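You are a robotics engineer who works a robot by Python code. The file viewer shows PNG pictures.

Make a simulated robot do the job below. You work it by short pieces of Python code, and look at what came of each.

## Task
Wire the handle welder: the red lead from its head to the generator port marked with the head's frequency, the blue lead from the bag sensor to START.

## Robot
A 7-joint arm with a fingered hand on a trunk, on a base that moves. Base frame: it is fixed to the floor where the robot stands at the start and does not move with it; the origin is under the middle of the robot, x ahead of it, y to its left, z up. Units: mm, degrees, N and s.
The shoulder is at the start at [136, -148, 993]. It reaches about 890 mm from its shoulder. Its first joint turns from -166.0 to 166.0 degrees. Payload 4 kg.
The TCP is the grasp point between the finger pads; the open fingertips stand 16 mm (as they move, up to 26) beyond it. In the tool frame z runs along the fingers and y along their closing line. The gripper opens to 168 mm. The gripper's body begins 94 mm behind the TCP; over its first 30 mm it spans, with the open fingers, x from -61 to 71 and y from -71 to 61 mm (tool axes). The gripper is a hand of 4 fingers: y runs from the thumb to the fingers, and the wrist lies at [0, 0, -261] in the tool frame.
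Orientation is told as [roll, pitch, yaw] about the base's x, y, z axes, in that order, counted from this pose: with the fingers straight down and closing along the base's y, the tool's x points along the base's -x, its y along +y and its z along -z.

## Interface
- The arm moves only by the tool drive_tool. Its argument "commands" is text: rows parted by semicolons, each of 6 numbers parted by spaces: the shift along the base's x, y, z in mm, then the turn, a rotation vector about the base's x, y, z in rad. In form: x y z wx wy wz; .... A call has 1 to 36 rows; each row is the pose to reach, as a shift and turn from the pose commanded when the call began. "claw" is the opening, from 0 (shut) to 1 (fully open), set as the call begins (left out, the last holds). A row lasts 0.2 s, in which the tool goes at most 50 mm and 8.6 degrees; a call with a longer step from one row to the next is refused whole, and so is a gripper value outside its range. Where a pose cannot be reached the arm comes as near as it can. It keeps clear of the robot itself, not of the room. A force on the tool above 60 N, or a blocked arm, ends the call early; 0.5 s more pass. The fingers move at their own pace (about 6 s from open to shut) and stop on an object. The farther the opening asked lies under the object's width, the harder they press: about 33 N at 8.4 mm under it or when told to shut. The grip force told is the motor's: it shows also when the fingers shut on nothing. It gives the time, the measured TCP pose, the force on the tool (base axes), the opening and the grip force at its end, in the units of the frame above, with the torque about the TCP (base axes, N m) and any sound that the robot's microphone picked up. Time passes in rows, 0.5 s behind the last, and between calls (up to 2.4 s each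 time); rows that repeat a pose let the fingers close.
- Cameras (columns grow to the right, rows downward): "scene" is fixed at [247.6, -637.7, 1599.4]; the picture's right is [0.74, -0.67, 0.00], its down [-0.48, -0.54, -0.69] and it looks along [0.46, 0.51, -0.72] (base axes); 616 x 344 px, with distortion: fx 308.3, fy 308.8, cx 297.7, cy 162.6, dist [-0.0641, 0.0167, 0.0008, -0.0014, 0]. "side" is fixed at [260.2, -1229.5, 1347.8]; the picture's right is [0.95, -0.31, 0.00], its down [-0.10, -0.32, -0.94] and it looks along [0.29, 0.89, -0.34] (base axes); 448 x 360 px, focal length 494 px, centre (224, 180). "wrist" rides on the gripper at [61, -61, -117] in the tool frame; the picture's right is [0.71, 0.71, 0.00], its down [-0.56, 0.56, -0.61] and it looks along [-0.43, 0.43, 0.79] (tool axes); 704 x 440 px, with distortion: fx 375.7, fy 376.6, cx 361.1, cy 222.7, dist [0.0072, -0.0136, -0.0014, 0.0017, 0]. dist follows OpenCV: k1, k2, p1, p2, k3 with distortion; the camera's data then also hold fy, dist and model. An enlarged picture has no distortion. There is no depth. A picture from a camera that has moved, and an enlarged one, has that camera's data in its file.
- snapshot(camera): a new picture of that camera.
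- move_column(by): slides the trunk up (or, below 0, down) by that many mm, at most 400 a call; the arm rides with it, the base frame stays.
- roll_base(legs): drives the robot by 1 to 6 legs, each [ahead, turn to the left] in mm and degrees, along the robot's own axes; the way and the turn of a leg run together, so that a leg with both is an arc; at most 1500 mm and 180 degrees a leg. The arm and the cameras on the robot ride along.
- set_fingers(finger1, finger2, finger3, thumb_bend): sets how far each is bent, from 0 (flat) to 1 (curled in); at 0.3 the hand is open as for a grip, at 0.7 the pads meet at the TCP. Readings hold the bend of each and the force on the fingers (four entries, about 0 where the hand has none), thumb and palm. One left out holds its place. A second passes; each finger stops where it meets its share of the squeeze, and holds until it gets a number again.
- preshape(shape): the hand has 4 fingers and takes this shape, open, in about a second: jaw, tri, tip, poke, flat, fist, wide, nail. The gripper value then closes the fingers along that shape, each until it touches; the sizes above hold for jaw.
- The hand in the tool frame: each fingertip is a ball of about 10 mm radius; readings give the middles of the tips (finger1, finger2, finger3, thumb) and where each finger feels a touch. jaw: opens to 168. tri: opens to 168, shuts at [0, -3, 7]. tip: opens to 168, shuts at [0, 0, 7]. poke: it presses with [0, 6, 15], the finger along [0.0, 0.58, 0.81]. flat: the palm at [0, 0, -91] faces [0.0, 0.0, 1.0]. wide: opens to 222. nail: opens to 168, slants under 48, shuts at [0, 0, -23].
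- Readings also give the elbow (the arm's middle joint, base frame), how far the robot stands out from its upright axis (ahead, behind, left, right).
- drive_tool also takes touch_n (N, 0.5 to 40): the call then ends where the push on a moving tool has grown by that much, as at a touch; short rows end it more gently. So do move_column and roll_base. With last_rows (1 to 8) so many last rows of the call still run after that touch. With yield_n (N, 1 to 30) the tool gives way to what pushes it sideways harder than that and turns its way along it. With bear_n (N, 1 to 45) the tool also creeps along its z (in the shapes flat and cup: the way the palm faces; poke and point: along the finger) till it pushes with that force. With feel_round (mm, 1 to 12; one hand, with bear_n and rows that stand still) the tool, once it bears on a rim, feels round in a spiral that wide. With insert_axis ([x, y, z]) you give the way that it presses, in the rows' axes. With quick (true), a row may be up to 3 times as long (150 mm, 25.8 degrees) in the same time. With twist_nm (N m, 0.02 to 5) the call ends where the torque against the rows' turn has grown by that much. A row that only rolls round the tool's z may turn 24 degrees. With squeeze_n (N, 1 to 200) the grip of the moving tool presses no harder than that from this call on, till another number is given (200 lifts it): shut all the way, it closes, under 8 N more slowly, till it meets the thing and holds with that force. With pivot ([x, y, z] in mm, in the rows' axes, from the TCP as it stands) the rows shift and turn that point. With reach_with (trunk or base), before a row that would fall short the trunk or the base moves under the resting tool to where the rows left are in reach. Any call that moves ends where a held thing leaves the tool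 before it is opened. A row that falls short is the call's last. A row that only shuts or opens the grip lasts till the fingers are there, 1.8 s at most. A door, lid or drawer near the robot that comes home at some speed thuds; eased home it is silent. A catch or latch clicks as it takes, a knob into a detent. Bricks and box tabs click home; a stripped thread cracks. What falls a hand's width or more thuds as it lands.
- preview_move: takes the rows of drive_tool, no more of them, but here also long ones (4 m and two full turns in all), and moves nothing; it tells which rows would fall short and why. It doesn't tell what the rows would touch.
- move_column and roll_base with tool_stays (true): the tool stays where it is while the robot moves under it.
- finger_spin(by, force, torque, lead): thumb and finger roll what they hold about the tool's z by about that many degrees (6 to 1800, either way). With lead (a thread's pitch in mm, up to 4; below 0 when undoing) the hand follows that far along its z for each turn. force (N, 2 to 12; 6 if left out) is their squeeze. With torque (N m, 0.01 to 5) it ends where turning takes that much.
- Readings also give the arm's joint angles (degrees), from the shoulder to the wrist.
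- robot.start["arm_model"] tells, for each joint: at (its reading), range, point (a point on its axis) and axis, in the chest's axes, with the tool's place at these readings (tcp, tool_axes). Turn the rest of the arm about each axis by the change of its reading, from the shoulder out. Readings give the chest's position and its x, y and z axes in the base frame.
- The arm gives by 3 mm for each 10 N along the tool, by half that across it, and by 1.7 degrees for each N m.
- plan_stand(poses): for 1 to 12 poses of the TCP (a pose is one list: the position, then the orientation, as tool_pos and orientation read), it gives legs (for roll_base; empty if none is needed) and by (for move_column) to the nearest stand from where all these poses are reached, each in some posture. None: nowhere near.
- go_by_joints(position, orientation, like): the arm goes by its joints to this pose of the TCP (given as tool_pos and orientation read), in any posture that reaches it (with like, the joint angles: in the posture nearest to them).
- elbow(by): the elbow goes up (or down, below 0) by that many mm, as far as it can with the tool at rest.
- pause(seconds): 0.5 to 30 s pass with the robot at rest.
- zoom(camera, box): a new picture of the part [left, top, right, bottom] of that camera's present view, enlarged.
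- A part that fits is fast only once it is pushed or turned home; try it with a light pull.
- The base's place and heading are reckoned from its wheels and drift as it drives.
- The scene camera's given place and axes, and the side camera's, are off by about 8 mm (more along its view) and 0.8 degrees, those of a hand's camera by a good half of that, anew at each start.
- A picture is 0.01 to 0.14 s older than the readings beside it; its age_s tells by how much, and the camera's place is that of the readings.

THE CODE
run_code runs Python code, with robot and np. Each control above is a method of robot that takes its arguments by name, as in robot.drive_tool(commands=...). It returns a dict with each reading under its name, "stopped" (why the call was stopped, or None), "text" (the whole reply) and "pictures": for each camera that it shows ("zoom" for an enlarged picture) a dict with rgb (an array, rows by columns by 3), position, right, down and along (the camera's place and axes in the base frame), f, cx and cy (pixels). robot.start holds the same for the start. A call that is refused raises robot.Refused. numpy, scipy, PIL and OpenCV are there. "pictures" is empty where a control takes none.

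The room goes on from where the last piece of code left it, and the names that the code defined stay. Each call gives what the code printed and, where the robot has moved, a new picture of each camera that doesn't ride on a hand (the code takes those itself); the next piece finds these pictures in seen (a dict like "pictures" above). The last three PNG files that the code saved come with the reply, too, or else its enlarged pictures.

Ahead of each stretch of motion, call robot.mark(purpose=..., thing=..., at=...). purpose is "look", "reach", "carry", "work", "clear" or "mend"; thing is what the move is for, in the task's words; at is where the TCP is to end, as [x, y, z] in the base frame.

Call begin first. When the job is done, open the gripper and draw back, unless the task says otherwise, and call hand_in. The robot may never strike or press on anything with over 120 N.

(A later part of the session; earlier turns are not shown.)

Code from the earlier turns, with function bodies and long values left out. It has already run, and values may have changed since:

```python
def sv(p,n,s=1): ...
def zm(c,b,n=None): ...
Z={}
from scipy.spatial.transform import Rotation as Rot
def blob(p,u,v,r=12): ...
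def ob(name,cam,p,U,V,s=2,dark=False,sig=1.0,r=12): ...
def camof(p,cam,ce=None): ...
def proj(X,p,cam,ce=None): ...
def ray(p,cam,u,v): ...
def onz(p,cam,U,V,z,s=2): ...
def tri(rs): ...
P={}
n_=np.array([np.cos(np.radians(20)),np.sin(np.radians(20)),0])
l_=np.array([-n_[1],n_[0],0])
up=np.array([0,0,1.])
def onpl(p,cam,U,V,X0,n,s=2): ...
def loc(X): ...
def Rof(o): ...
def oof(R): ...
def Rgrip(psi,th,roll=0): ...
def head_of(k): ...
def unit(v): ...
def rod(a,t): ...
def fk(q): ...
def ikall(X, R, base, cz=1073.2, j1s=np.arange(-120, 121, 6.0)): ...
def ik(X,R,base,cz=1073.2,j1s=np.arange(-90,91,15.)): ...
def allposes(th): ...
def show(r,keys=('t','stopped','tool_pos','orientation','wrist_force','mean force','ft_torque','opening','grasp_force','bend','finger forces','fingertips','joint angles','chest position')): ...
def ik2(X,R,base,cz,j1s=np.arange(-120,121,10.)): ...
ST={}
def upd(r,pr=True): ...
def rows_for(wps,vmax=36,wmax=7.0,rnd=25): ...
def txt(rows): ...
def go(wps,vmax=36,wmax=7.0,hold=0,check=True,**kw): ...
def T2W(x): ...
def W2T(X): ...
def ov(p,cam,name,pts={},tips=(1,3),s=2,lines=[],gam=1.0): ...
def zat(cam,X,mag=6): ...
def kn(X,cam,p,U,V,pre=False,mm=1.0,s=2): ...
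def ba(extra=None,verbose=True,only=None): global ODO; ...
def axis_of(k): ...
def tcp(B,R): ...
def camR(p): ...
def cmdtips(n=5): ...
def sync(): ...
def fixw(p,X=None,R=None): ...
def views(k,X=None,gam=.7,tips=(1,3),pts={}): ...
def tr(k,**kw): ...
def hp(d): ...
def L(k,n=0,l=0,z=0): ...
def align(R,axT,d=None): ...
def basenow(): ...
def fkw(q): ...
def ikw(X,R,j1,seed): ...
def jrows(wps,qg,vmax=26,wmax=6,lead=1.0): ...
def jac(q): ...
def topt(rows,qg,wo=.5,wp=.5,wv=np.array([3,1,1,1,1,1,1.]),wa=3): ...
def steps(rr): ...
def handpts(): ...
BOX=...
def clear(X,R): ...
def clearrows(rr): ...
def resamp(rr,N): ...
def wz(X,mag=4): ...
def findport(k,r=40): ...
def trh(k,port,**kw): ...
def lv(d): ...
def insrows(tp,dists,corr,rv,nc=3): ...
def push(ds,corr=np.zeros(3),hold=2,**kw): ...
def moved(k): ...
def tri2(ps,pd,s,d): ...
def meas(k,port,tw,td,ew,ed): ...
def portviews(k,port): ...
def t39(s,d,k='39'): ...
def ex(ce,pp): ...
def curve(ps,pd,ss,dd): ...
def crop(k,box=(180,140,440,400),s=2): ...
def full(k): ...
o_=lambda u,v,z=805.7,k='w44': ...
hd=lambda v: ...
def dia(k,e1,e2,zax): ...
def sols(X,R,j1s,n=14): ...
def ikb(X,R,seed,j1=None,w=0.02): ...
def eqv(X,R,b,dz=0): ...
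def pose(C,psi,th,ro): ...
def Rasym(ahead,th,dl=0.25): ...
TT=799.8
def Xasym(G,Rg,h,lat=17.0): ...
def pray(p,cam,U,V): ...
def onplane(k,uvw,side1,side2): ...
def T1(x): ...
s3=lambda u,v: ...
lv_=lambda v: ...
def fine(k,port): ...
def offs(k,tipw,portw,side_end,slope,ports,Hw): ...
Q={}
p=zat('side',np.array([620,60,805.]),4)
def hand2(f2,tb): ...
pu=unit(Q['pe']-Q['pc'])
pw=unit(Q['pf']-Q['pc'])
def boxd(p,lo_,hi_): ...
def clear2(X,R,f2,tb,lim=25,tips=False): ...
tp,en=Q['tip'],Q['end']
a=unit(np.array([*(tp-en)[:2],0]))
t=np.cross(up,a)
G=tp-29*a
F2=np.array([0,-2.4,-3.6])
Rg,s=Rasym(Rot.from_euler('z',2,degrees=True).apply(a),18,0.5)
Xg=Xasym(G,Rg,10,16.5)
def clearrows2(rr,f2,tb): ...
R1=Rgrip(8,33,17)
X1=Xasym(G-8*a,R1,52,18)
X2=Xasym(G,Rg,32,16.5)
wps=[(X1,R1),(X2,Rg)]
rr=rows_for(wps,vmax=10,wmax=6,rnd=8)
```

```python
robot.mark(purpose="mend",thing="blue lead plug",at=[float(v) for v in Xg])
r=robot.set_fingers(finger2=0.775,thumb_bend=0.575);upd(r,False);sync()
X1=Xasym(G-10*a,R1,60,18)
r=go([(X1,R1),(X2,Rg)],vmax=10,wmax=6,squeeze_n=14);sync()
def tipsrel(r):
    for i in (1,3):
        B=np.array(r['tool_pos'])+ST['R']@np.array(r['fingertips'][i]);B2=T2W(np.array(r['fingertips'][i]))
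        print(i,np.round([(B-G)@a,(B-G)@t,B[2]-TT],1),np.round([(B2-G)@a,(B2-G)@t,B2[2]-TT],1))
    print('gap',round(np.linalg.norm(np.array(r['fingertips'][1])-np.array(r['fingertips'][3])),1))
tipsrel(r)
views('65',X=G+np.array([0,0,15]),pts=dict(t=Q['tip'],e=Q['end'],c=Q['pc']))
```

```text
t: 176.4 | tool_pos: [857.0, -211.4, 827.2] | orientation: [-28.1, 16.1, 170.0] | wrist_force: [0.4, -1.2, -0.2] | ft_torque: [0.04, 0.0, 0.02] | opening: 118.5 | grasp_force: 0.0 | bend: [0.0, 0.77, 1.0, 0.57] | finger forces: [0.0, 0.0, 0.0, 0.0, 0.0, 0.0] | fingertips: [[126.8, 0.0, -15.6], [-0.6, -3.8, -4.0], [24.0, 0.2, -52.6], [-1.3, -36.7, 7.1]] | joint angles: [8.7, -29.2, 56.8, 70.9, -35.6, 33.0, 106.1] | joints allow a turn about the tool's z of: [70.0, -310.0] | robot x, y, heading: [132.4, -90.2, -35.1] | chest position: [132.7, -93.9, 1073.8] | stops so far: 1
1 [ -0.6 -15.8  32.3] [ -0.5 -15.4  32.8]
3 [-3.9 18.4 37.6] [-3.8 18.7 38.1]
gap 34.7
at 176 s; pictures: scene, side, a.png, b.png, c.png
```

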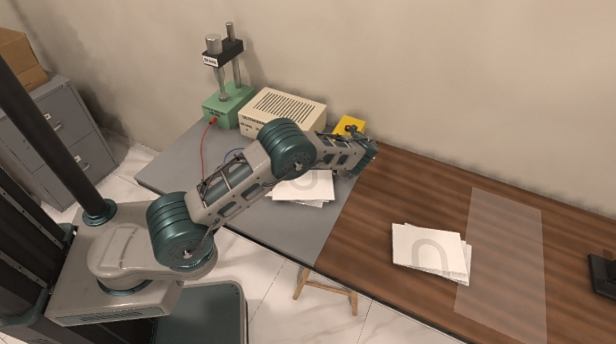

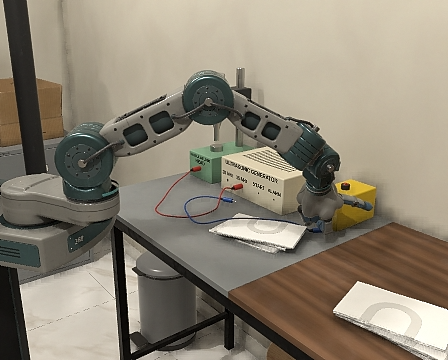

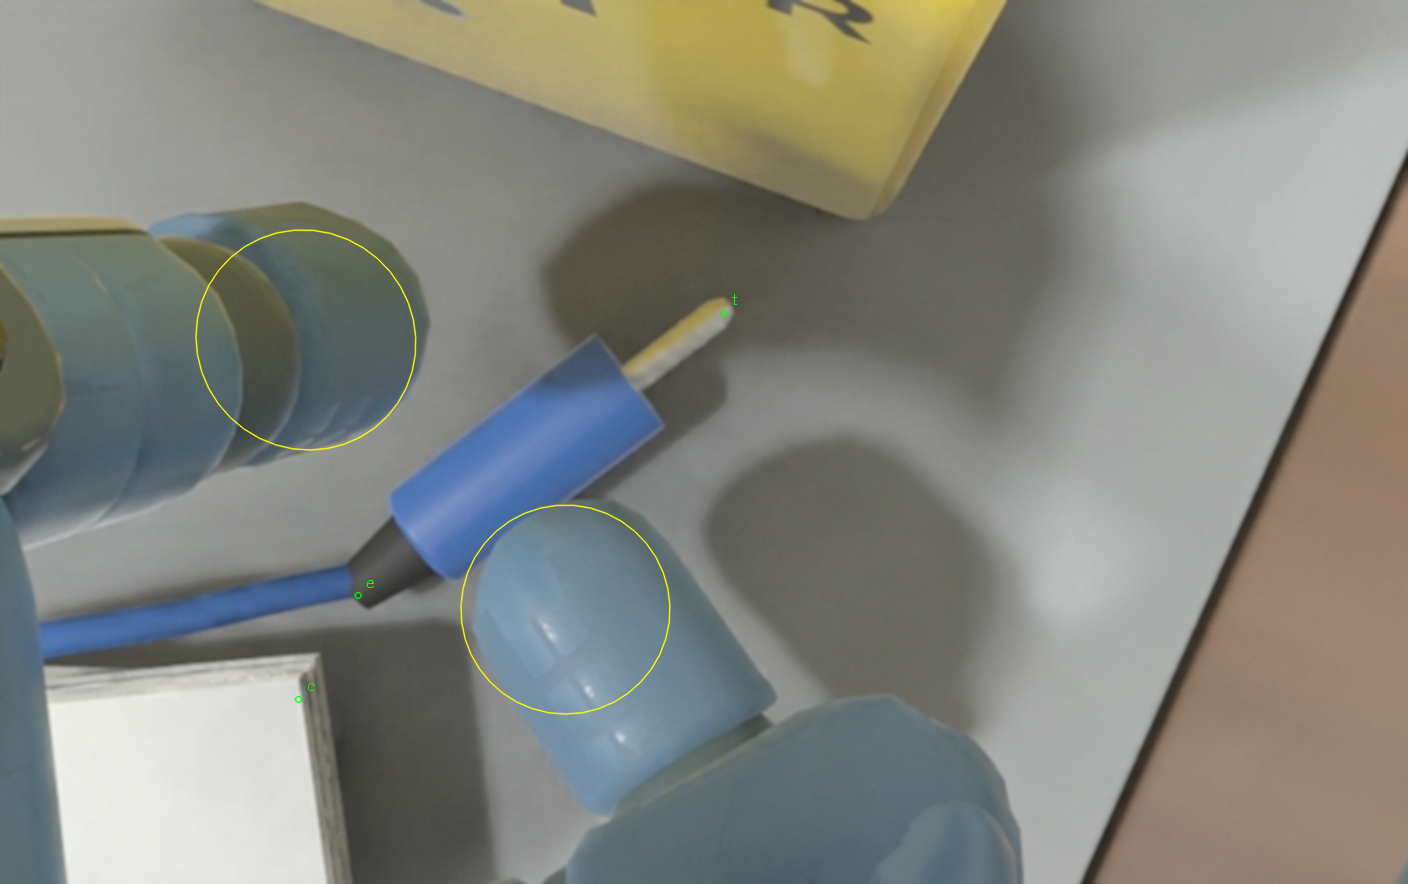

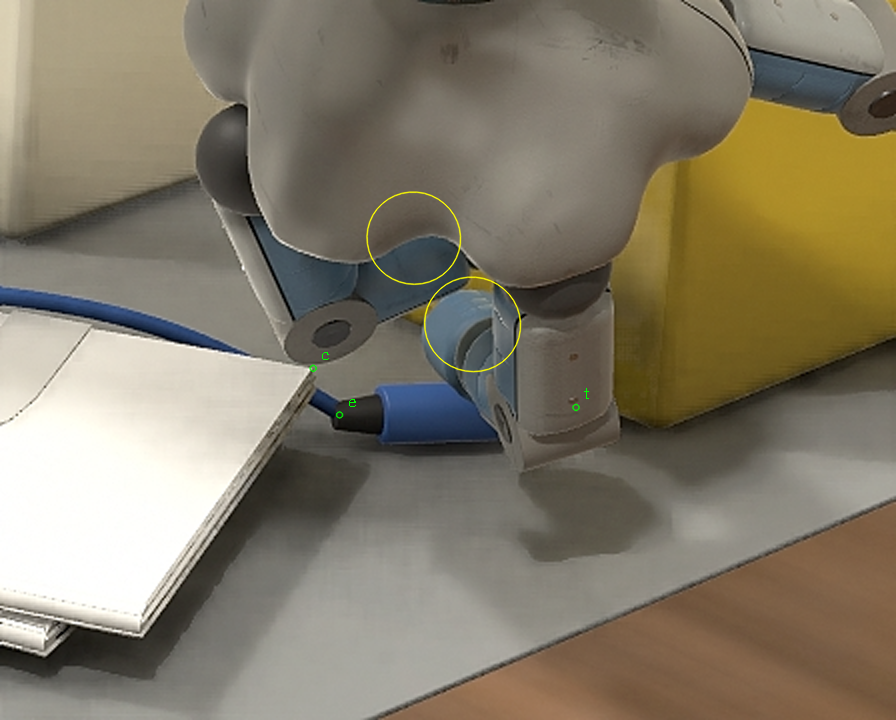

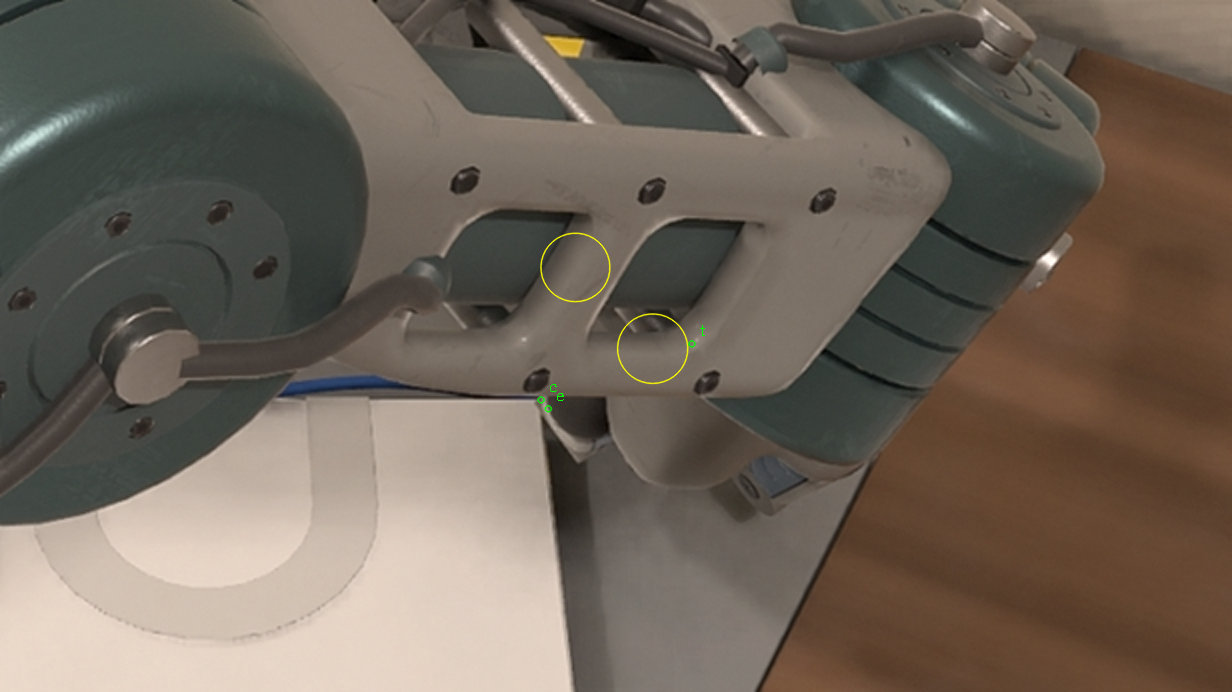

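```python
tp=o_(729,304,806.3,'w65');en=o_(358,592,806.3,'w65');pcw=o_(299,680,819.8,'w65');print(tp,en,pcw)
a=unit(np.array([*(tp-en)[:2],0]));t=np.cross(up,a);print(hd(a))
G=tp-29.5*a;G[2]=TT
F2=np.array([0,-3.0,-4.0]);TB=np.array([0,-26.7,8.4])
Rg,s=Rasym(Rot.from_euler('z',1,degrees=True).apply(a),18,0.4);print(s)
Xg=Xasym(G,Rg,12.5,16.3);print(clear2(Xg-2.5*up,Rg,F2,[0,-36,8]))
r=go([(Xg+8*up-1*t,Rg),(Xg,Rg)],vmax=6,wmax=2)
r=robot.drive_tool(commands=txt([np.r_[-0.6*i*up,0,0,0] for i in range(1,11)]),touch_n=2.0);upd(r);sync();tipsrel(r)
views('66',X=G+np.array([0,0,15]))
```

```text
[ 888.49 -200.1   806.3 ] [ 836.58 -189.3   806.3 ] [ 828.4  -192.42  819.8 ]
-11.744131838816099
[-2.51 27.32]
{'sens': (19.2, 'tip'), 'stack': (3.9, 'f3'), 'low': (21.2, 'f3'), 'table': (2.9, 'f2')}
t: 177.9 | tool_pos: [857.2, -208.7, 806.7] | orientation: [-28.2, 15.8, 169.0] | wrist_force: [-0.9, 0.1, 0.6] | ft_torque: [0.01, -0.02, 0.0] | opening: 118.5 | grasp_force: 0.0 | bend: [0.0, 0.77, 1.0, 0.57] | finger forces: [0.1, 0.1, 0.0, 0.1, 0.0, 0.1] | fingertips: [[126.8, 0.0, -15.6], [-0.6, -3.8, -4.0], [24.0, 0.2, -52.6], [-1.3, -36.7, 7.1]] | joint angles: [8.3, -28.9, 59.1, 71.0, -34.7, 31.0, 105.6] | joints allow a turn about the tool's z of: [70.0, -310.0] | robot x, y, heading: [132.4, -90.2, -35.1] | chest position: [132.6, -93.7, 1073.8] | stops so far: 1
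t: 180.0 | tool_pos: [856.6, -212.1, 803.9] | orientation: [-28.2, 15.8, 169.0] | wrist_force: [-0.9, 0.9, 1.6] | ft_torque: [0.0, 0.04, 0.03] | opening: 118.5 | grasp_force: 1.4 | bend: [0.0, 0.77, 1.0, 0.57] | finger forces: [0.0, 2.1, 0.0, 0.1, 0.1, 0.0] | fingertips: [[126.8, 0.0, -15.6], [-0.2, -3.4, -4.4], [24.6, -0.7, -52.9], [-1.3, -36.7, 7.1]] | touch: [-, [-5.8, 1.9, 2.1], -, -] | joint angles: [8.1, -28.6, 59.6, 70.7, -34.7, 30.8, 105.4] | joints allow a turn about the tool's z of: [70.0, -310.0] | robot x, y, heading: [132.4, -90.2, -35.1] | chest position: [132.5, -93.7, 1073.8] | stops so far: 1 | stopped in row 8: the force on the tool changed by as much as was asked; the commanded pose now lies on the row's line, as far along as the tool got
1 [ -1.  -17.3   9.3] [ -0.5 -16.7  10.3]
3 [-4.  17.4 14.4] [-3.5 18.  15.4]
gap 35.2
at 180 s; pictures: scene, side, a.png, b.png, c.png
```

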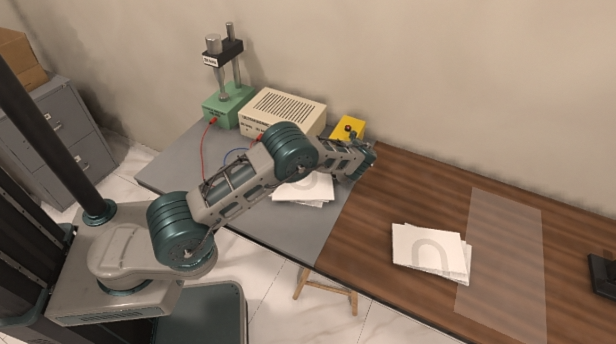

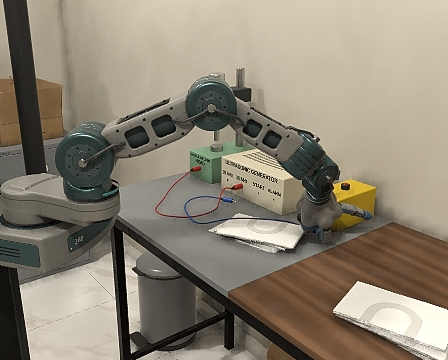

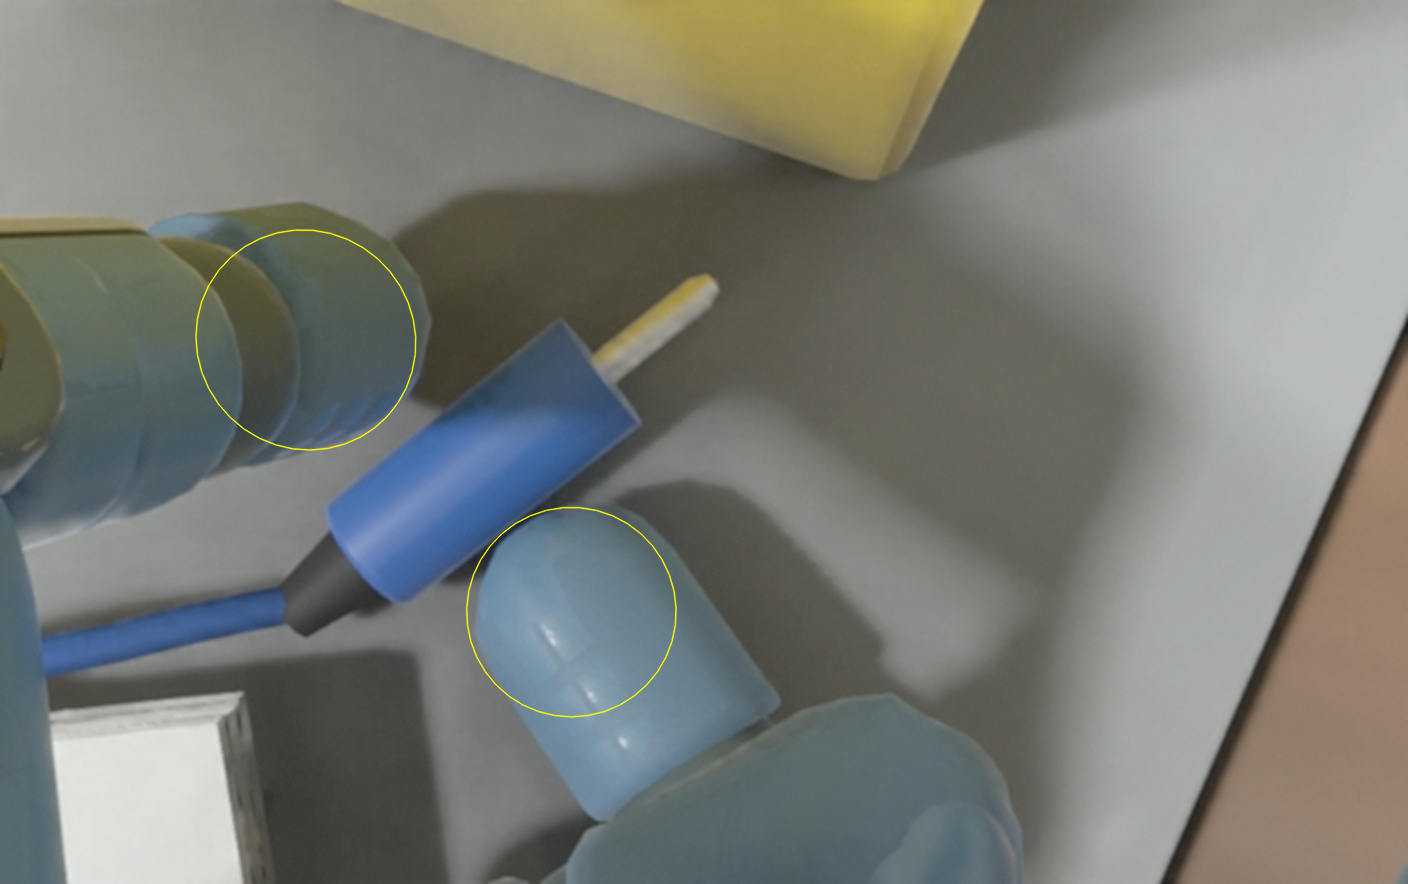

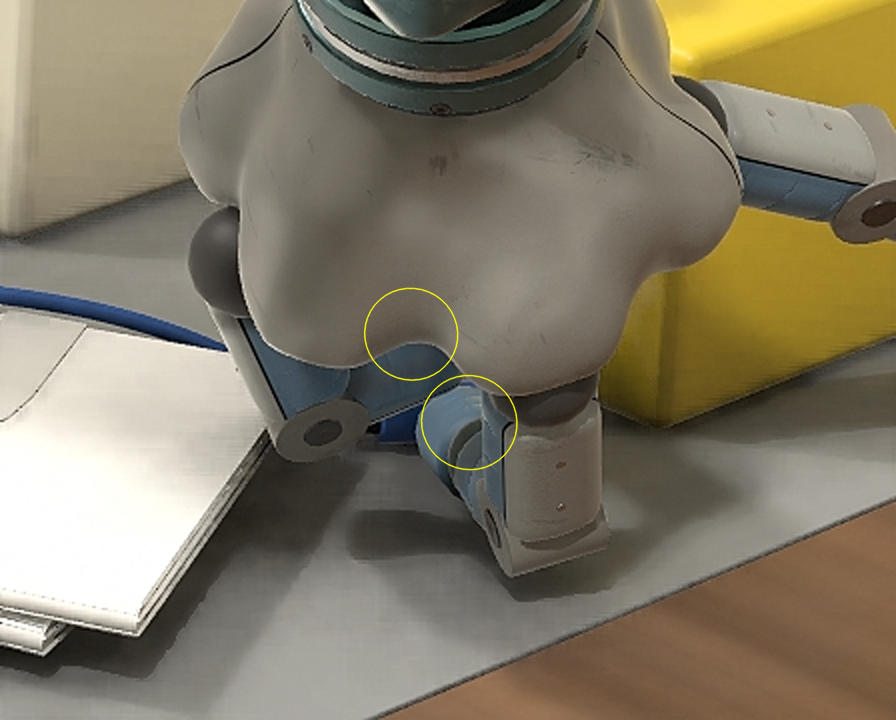

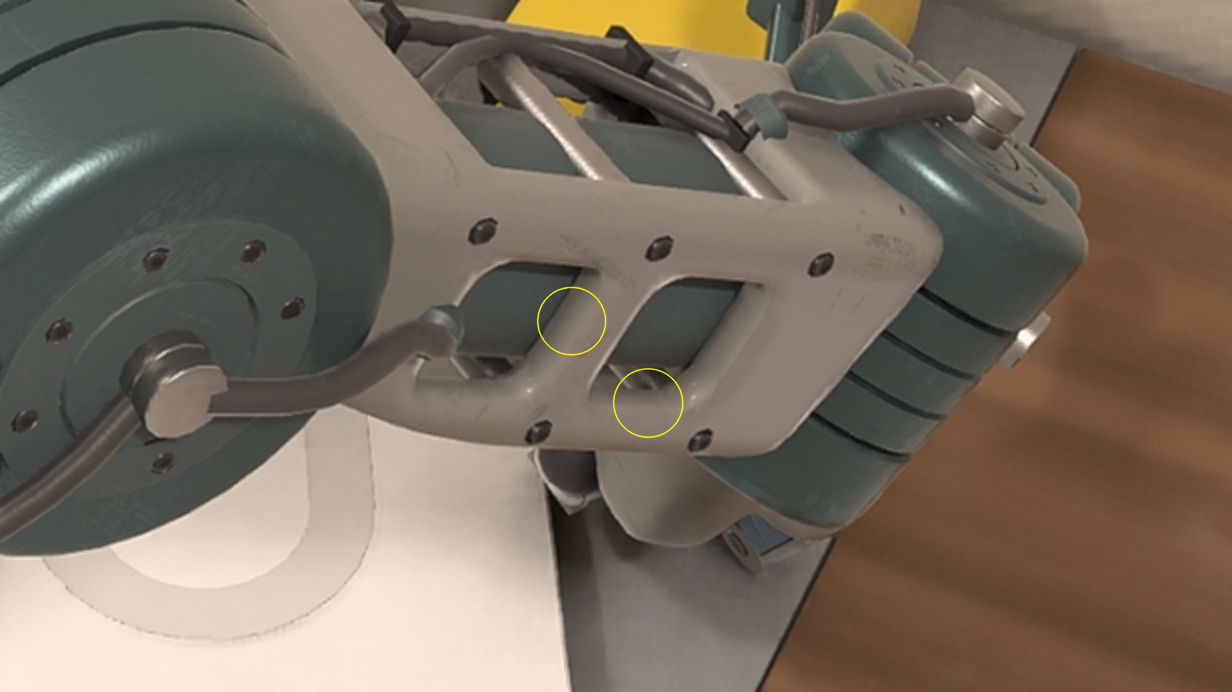

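```python
r=robot.set_fingers(thumb_bend=0.625);upd(r);sync();tipsrel(r)
views('67',X=G+np.array([0,0,15]))
```

```text
t: 181.4 | tool_pos: [856.4, -210.6, 806.0] | orientation: [-28.3, 15.8, 169.2] | wrist_force: [-0.2, 1.5, 3.9] | mean force: [-0.33, 0.93, 3.23] | ft_torque: [0.03, 0.01, 0.01] | opening: 116.0 | grasp_force: 9.4 | bend: [0.0, 0.76, 1.0, 0.62] | finger forces: [0.0, 10.4, 0.1, 0.1, 8.1, 0.1] | fingertips: [[126.8, 0.0, -15.6], [-0.1, -2.3, -3.4], [24.6, -0.7, -52.9], [-0.4, -25.2, 5.7]] | touch: [-, [-0.3, -3.9, 2.3], -, [-1.6, -18.8, 6.2]] | joint angles: [8.2, -28.7, 59.4, 70.9, -34.8, 30.8, 105.4] | robot x, y, heading: [132.4, -90.2, -35.1] | chest position: [132.2, -93.6, 1073.8] | stops so far: 1
1 [ -1.  -16.4  10.1] [ -0.4 -17.    9.2]
3 [-2.5  8.  12.8] [-1.8  7.4 11.9]
gap 24.6
at 182 s; pictures: scene, side, a.png, b.png, c.png
```

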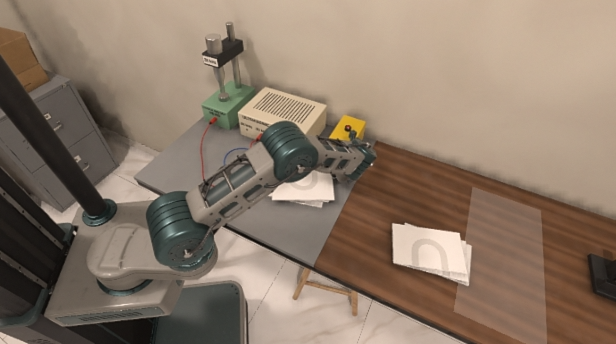

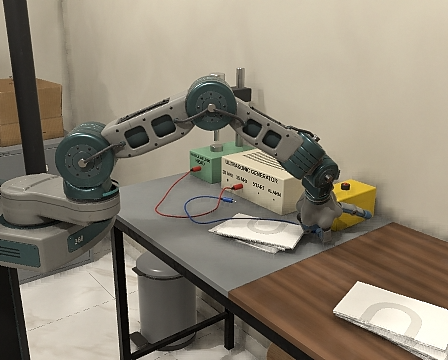

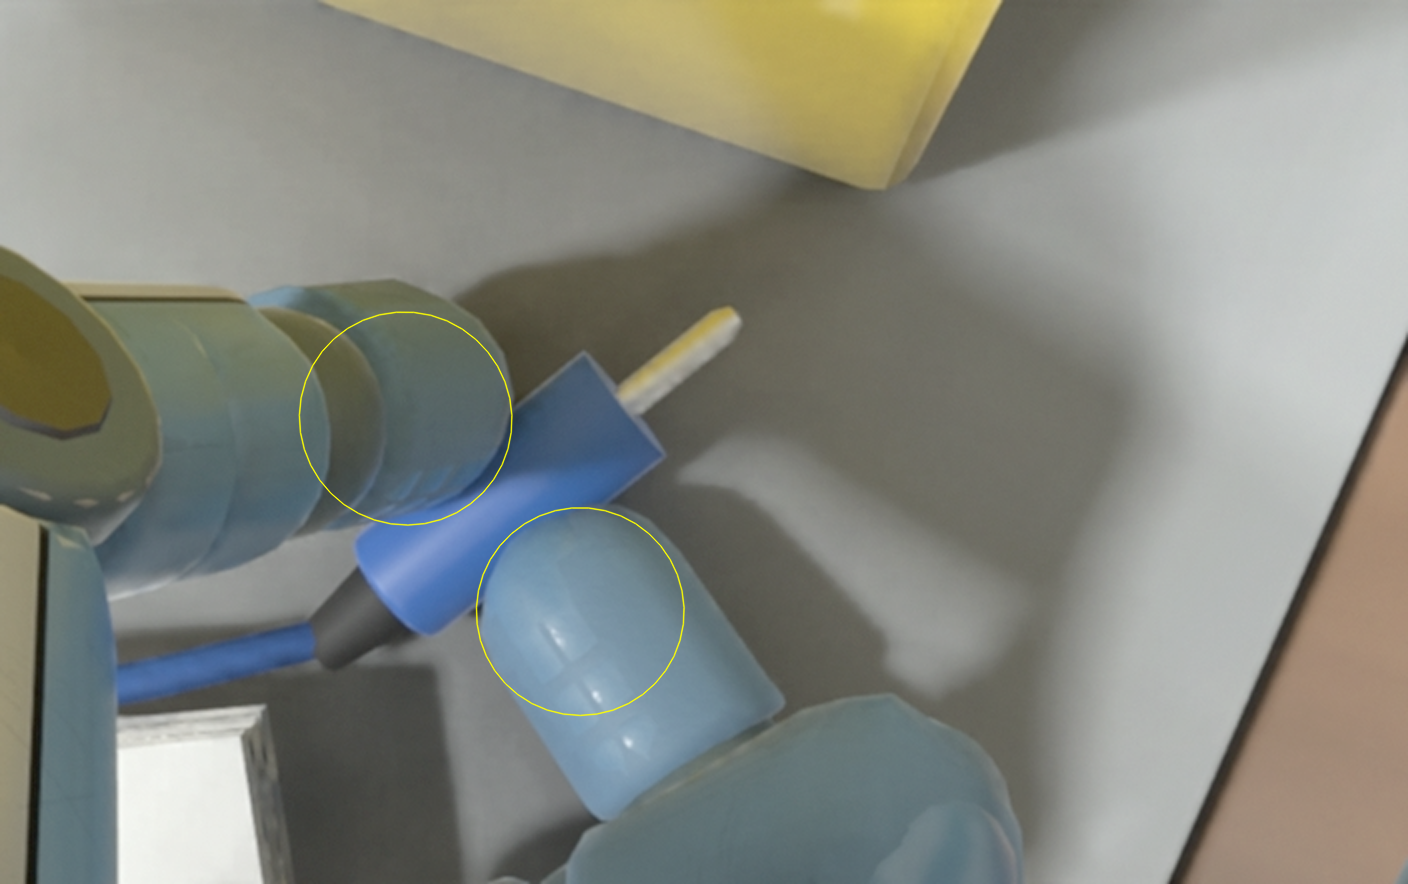

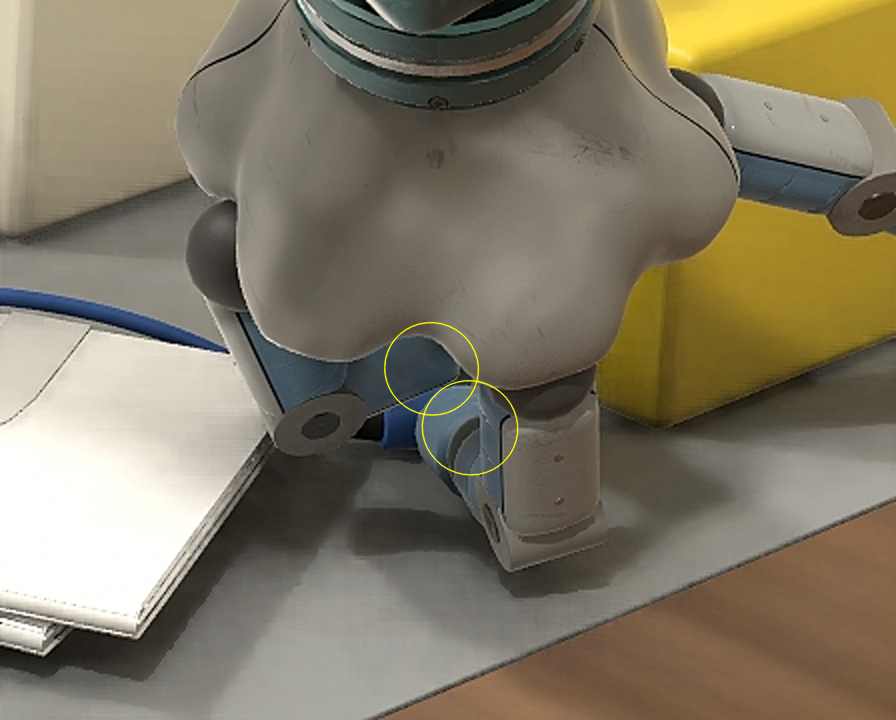

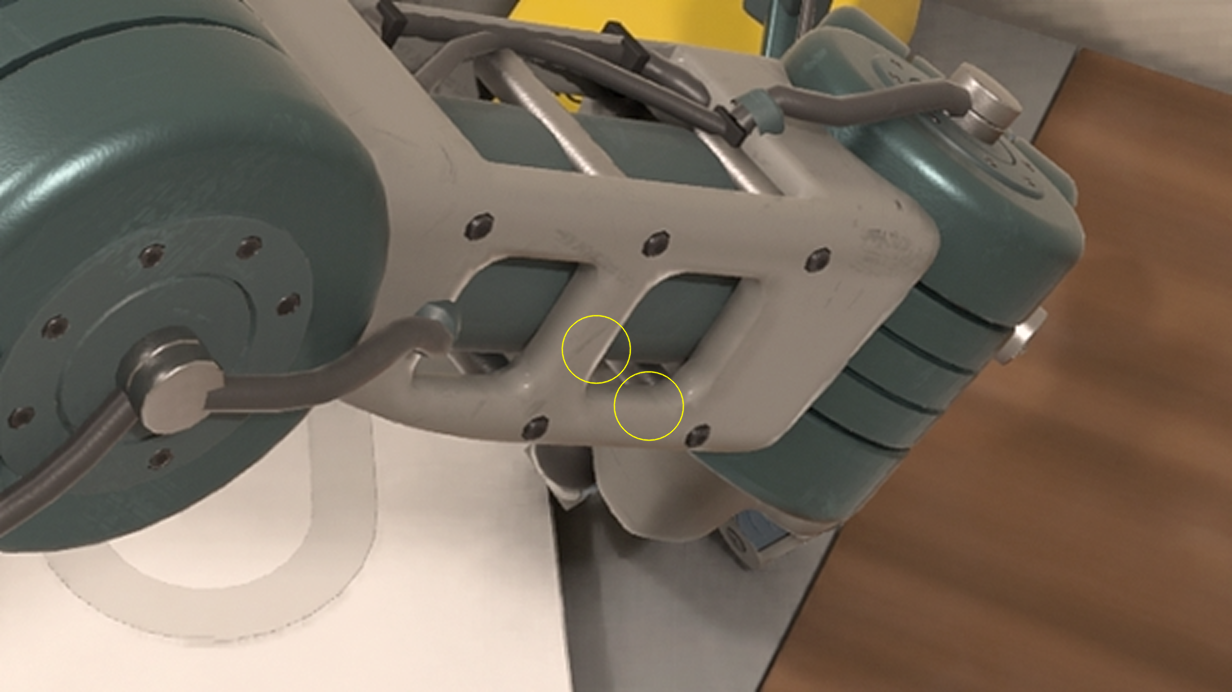

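```python
r=robot.drive_tool(commands=txt([np.r_[z*up,0,0,0] for z in (1.2,2.8,4.8,7)]));upd(r);sync();tipsrel(r)
if r['stopped'] is None and r['finger forces'][4]>2.5:
    r=robot.drive_tool(commands=txt([np.r_[z*up,0,0,0] for z in (3,8,14,19,21)]));upd(r);sync();tipsrel(r)
views('68',X=T2W(np.array([0,-10,5.])))
```

```text
t: 182.8 | tool_pos: [856.4, -211.2, 812.7] | orientation: [-28.2, 15.7, 169.1] | wrist_force: [0.7, -0.2, 0.2] | ft_torque: [-0.01, -0.01, -0.03] | opening: 116.0 | grasp_force: 5.2 | bend: [0.0, 0.76, 1.0, 0.61] | finger forces: [0.1, 5.1, 0.0, 0.0, 4.6, 0.1] | fingertips: [[126.8, 0.0, -15.6], [0.3, -0.9, -1.7], [24.6, -0.7, -52.9], [-0.4, -26.9, 6.2]] | touch: [-, [0.4, -6.9, 1.5], -, [-1.5, -18.9, 6.5]] | joint angles: [8.2, -28.7, 58.5, 71.3, -34.8, 31.3, 105.8] | joints allow a turn about the tool's z of: [70.0, -310.0] | robot x, y, heading: [132.4, -90.2, -35.1] | chest position: [132.6, -93.8, 1073.8] | stops so far: 1
1 [  0.1 -17.4  14.8] [  0.5 -17.9  14.1]
3 [-2.4  9.2 19.8] [-2.   8.7 19. ]
gap 27.2
t: 183.5 | tool_pos: [858.1, -211.5, 822.2] | orientation: [-28.2, 15.7, 169.0] | wrist_force: [0.0, 0.3, 0.1] | ft_torque: [0.0, -0.01, 0.04] | opening: 116.2 | grasp_force: 0.1 | bend: [0.0, 0.78, 1.0, 0.62] | finger forces: [0.0, 0.0, 0.0, 0.0, 0.0, 0.1] | fingertips: [[126.8, 0.0, -15.6], [-1.0, -4.8, -4.5], [24.6, -0.7, -52.9], [0.1, -26.1, 6.3]] | joint angles: [8.2, -28.7, 57.3, 71.6, -35.1, 31.9, 106.4] | joints allow a turn about the tool's z of: [70.0, -310.0] | robot x, y, heading: [132.4, -90.2, -35.1] | chest position: [132.4, -93.7, 1073.8] | stops so far: 1 | stopped in row 3: the held thing left the tool; the commanded pose is now the measured one
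1 [ -0.6 -15.3  28.1] [ -1.9 -15.   26.2]
3 [-0.   8.6 29. ] [-1.3  8.9 27. ]
gap 23.9
at 184 s; pictures: scene, side, a.png, b.png, c.png
```

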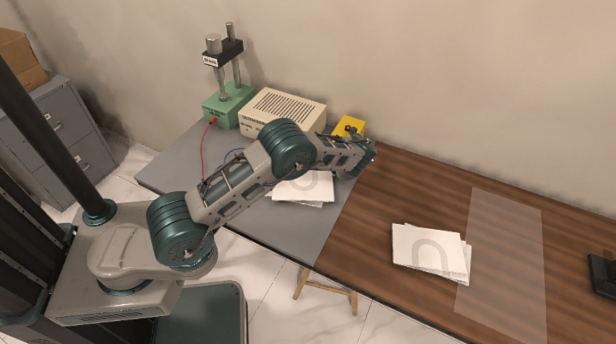

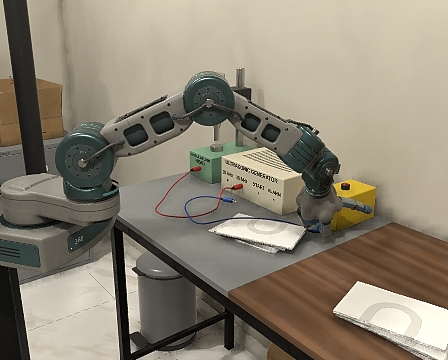

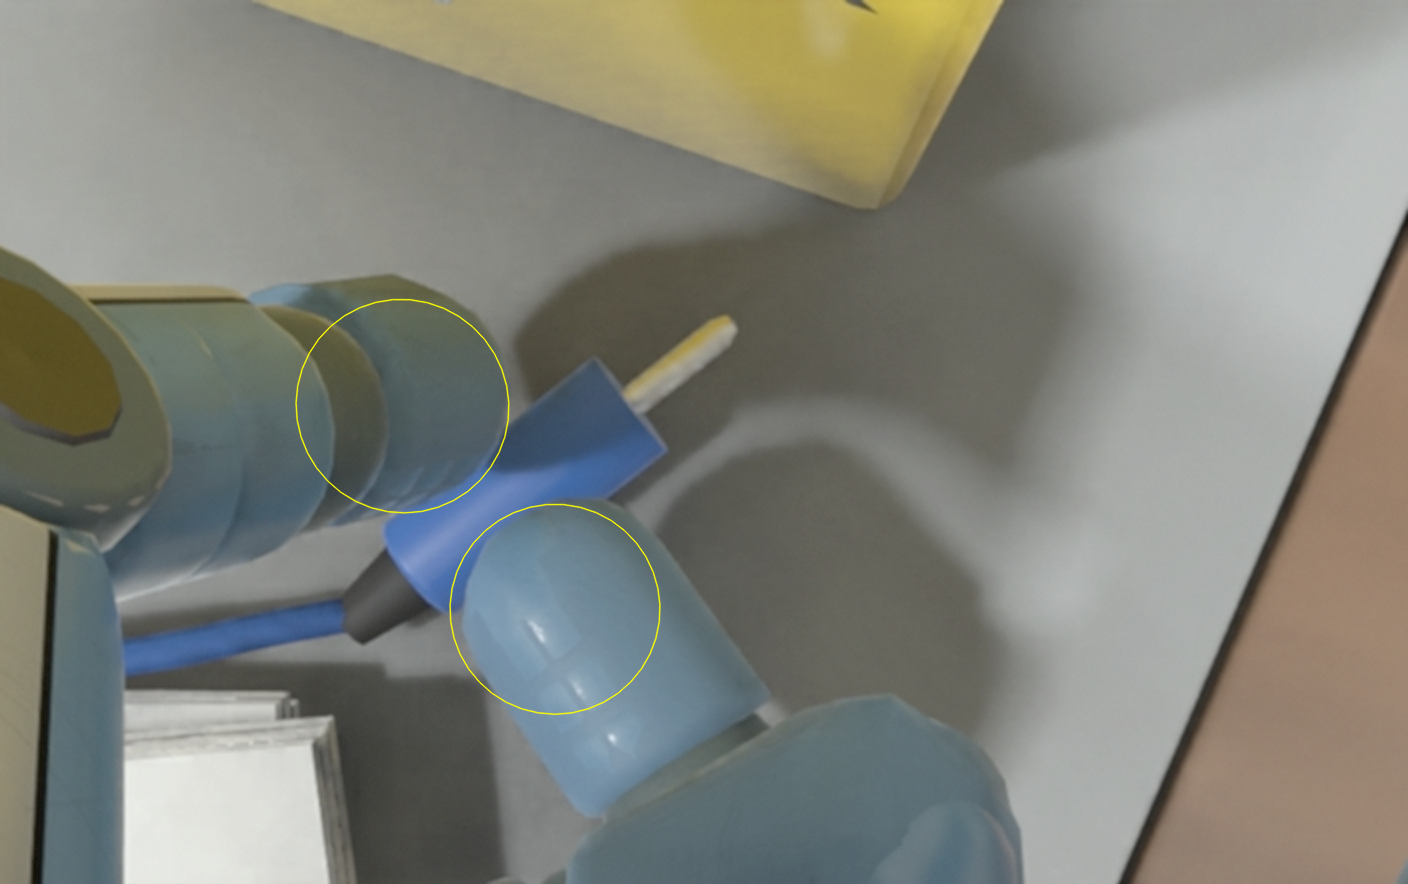

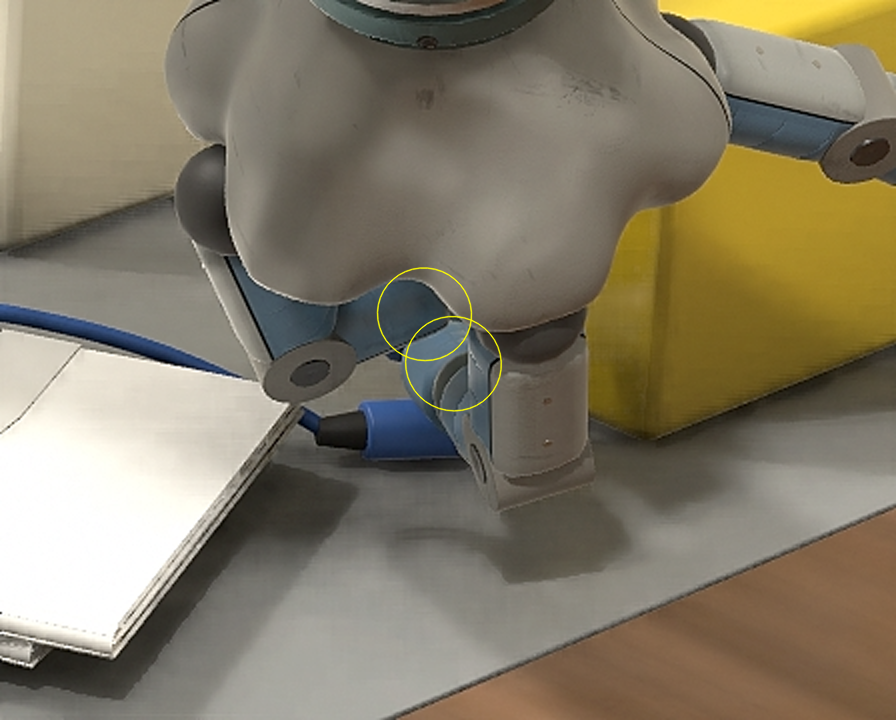

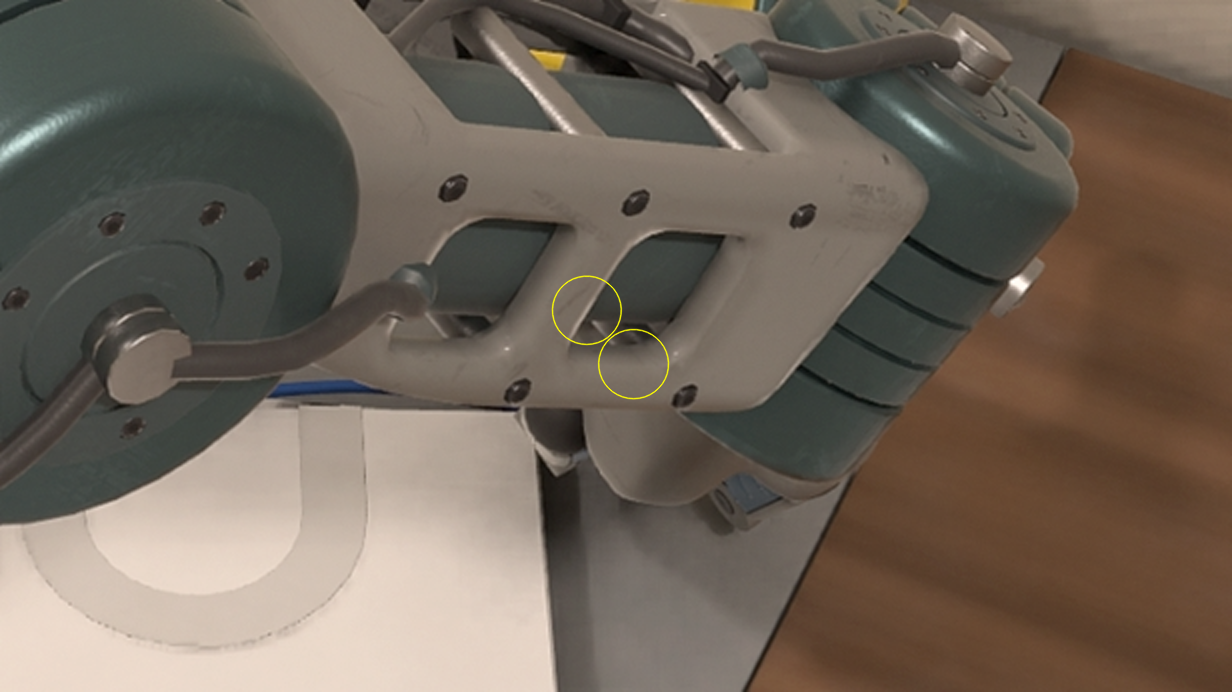

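```python
tp=o_(733,322,806.3,'w68');en=o_(350,628,806.3,'w68');print(tp,en)
a=unit(np.array([*(tp-en)[:2],0]));t=np.cross(up,a);print(hd(a))
G=tp-29.5*a;G[2]=TT
F2=np.array([0,-4.0,-4.3]);TB=np.array([0,-29.0,6.8])
Rg,s=Rasym(a,18,0.5);print(s)
Xg=Xasym(G,Rg,12.0,16.0);print(clear2(Xg-2*up,Rg,F2,[0,-36,8]))
robot.mark(purpose="mend",thing="blue lead plug",at=[float(v) for v in Xg-2*up])
r=robot.set_fingers(thumb_bend=0.575);upd(r,False);sync()
r=go([(Xg+8*up-1*t,Rg),(Xg,Rg)],vmax=6,wmax=2,squeeze_n=200)
r=robot.drive_tool(commands=txt([np.r_[-0.7*i*up,0,0,0] for i in range(1,9)]),touch_n=2.0);upd(r);sync();tipsrel(r)
r=robot.set_fingers(thumb_bend=0.612);upd(r);sync();tipsrel(r)
views('69',X=G+np.array([0,0,15]))
```

```text
[ 886.68 -202.6   806.3 ] [ 834.63 -191.7   806.3 ]
-11.824294996667945
[-4.62 23.95]
{'sens': (20.6, 'tip'), 'stack': (3.2, 'f3'), 'low': (19.8, 'f3'), 'table': (3.8, 'f2')}
t: 186.2 | tool_pos: [856.3, -214.8, 806.3] | orientation: [-25.1, 16.5, 167.8] | wrist_force: [-1.0, 1.1, 0.2] | ft_torque: [0.01, 0.03, -0.01] | opening: 118.5 | grasp_force: 0.1 | bend: [0.0, 0.77, 1.0, 0.57] | finger forces: [0.1, 0.0, 0.1, 0.1, 0.0, 0.0] | fingertips: [[126.8, 0.0, -15.6], [0.3, -4.1, -3.8], [24.6, -0.7, -52.9], [-0.6, -36.9, 5.9]] | joint angles: [8.6, -31.3, 56.2, 75.2, -29.1, 28.8, 104.7] | joints allow a turn about the tool's z of: [70.0, -310.0] | robot x, y, heading: [132.4, -90.2, -35.1] | chest position: [132.7, -93.8, 1073.8] | stops so far: 1
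t: 187.8 | tool_pos: [856.0, -214.0, 806.5] | orientation: [-25.1, 16.4, 167.8] | wrist_force: [0.4, -0.3, 2.1] | ft_torque: [0.01, 0.11, 0.04] | opening: 118.5 | grasp_force: 0.5 | bend: [0.0, 0.77, 1.0, 0.57] | finger forces: [0.1, 0.2, 1.6, 0.1, 0.0, 0.1] | fingertips: [[126.8, 0.0, -15.6], [0.3, -4.1, -3.8], [24.0, 0.2, -51.6], [-0.6, -36.9, 5.9]] | touch: [-, -, [-41.9, 2.0, -33.1], -] | joint angles: [8.4, -31.0, 56.5, 75.0, -29.1, 29.0, 104.7] | joints allow a turn about the tool's z of: [70.0, -310.0] | robot x, y, heading: [132.4, -90.2, -35.1] | chest position: [132.5, -93.8, 1073.8] | stops so far: 1 | stopped in row 5: the force on the tool changed by as much as was asked; the commanded pose now lies on the row's line, as far along as the tool got
1 [  0.6 -15.3  11.8] [  0.5 -15.5  10.7]
3 [-1.4 18.5 16.4] [-1.6 18.4 15.4]
gap 34.2
t: 189.0 | tool_pos: [856.7, -211.8, 805.1] | orientation: [-25.2, 16.5, 167.7] | wrist_force: [0.2, 0.1, 1.4] | mean force: [-0.14, 0.36, 2.32] | ft_torque: [0.04, 0.0, 0.01] | opening: 116.3 | grasp_force: 3.9 | bend: [0.0, 0.77, 1.0, 0.61] | finger forces: [0.1, 3.9, 0.0, 0.0, 4.3, 0.0] | fingertips: [[126.8, 0.0, -15.6], [-0.4, -3.2, -3.5], [24.0, 0.2, -51.6], [0.4, -27.8, 6.9]] | touch: [-, [1.4, -9.0, 1.9], -, [-0.7, -20.3, 6.1]] | joint angles: [8.4, -31.1, 56.5, 75.0, -29.2, 28.8, 104.7] | robot x, y, heading: [132.4, -90.2, -35.1] | chest position: [132.5, -93.7, 1073.8] | stops so far: 1
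1 [  0.4 -13.7   9.5] [ -0.  -16.1   9.9]
3 [ 1.1 13.  10.8] [ 0.7 10.6 11.2]
gap 26.7
at 189 s; pictures: scene, side, a.png, b.png, c.png
```

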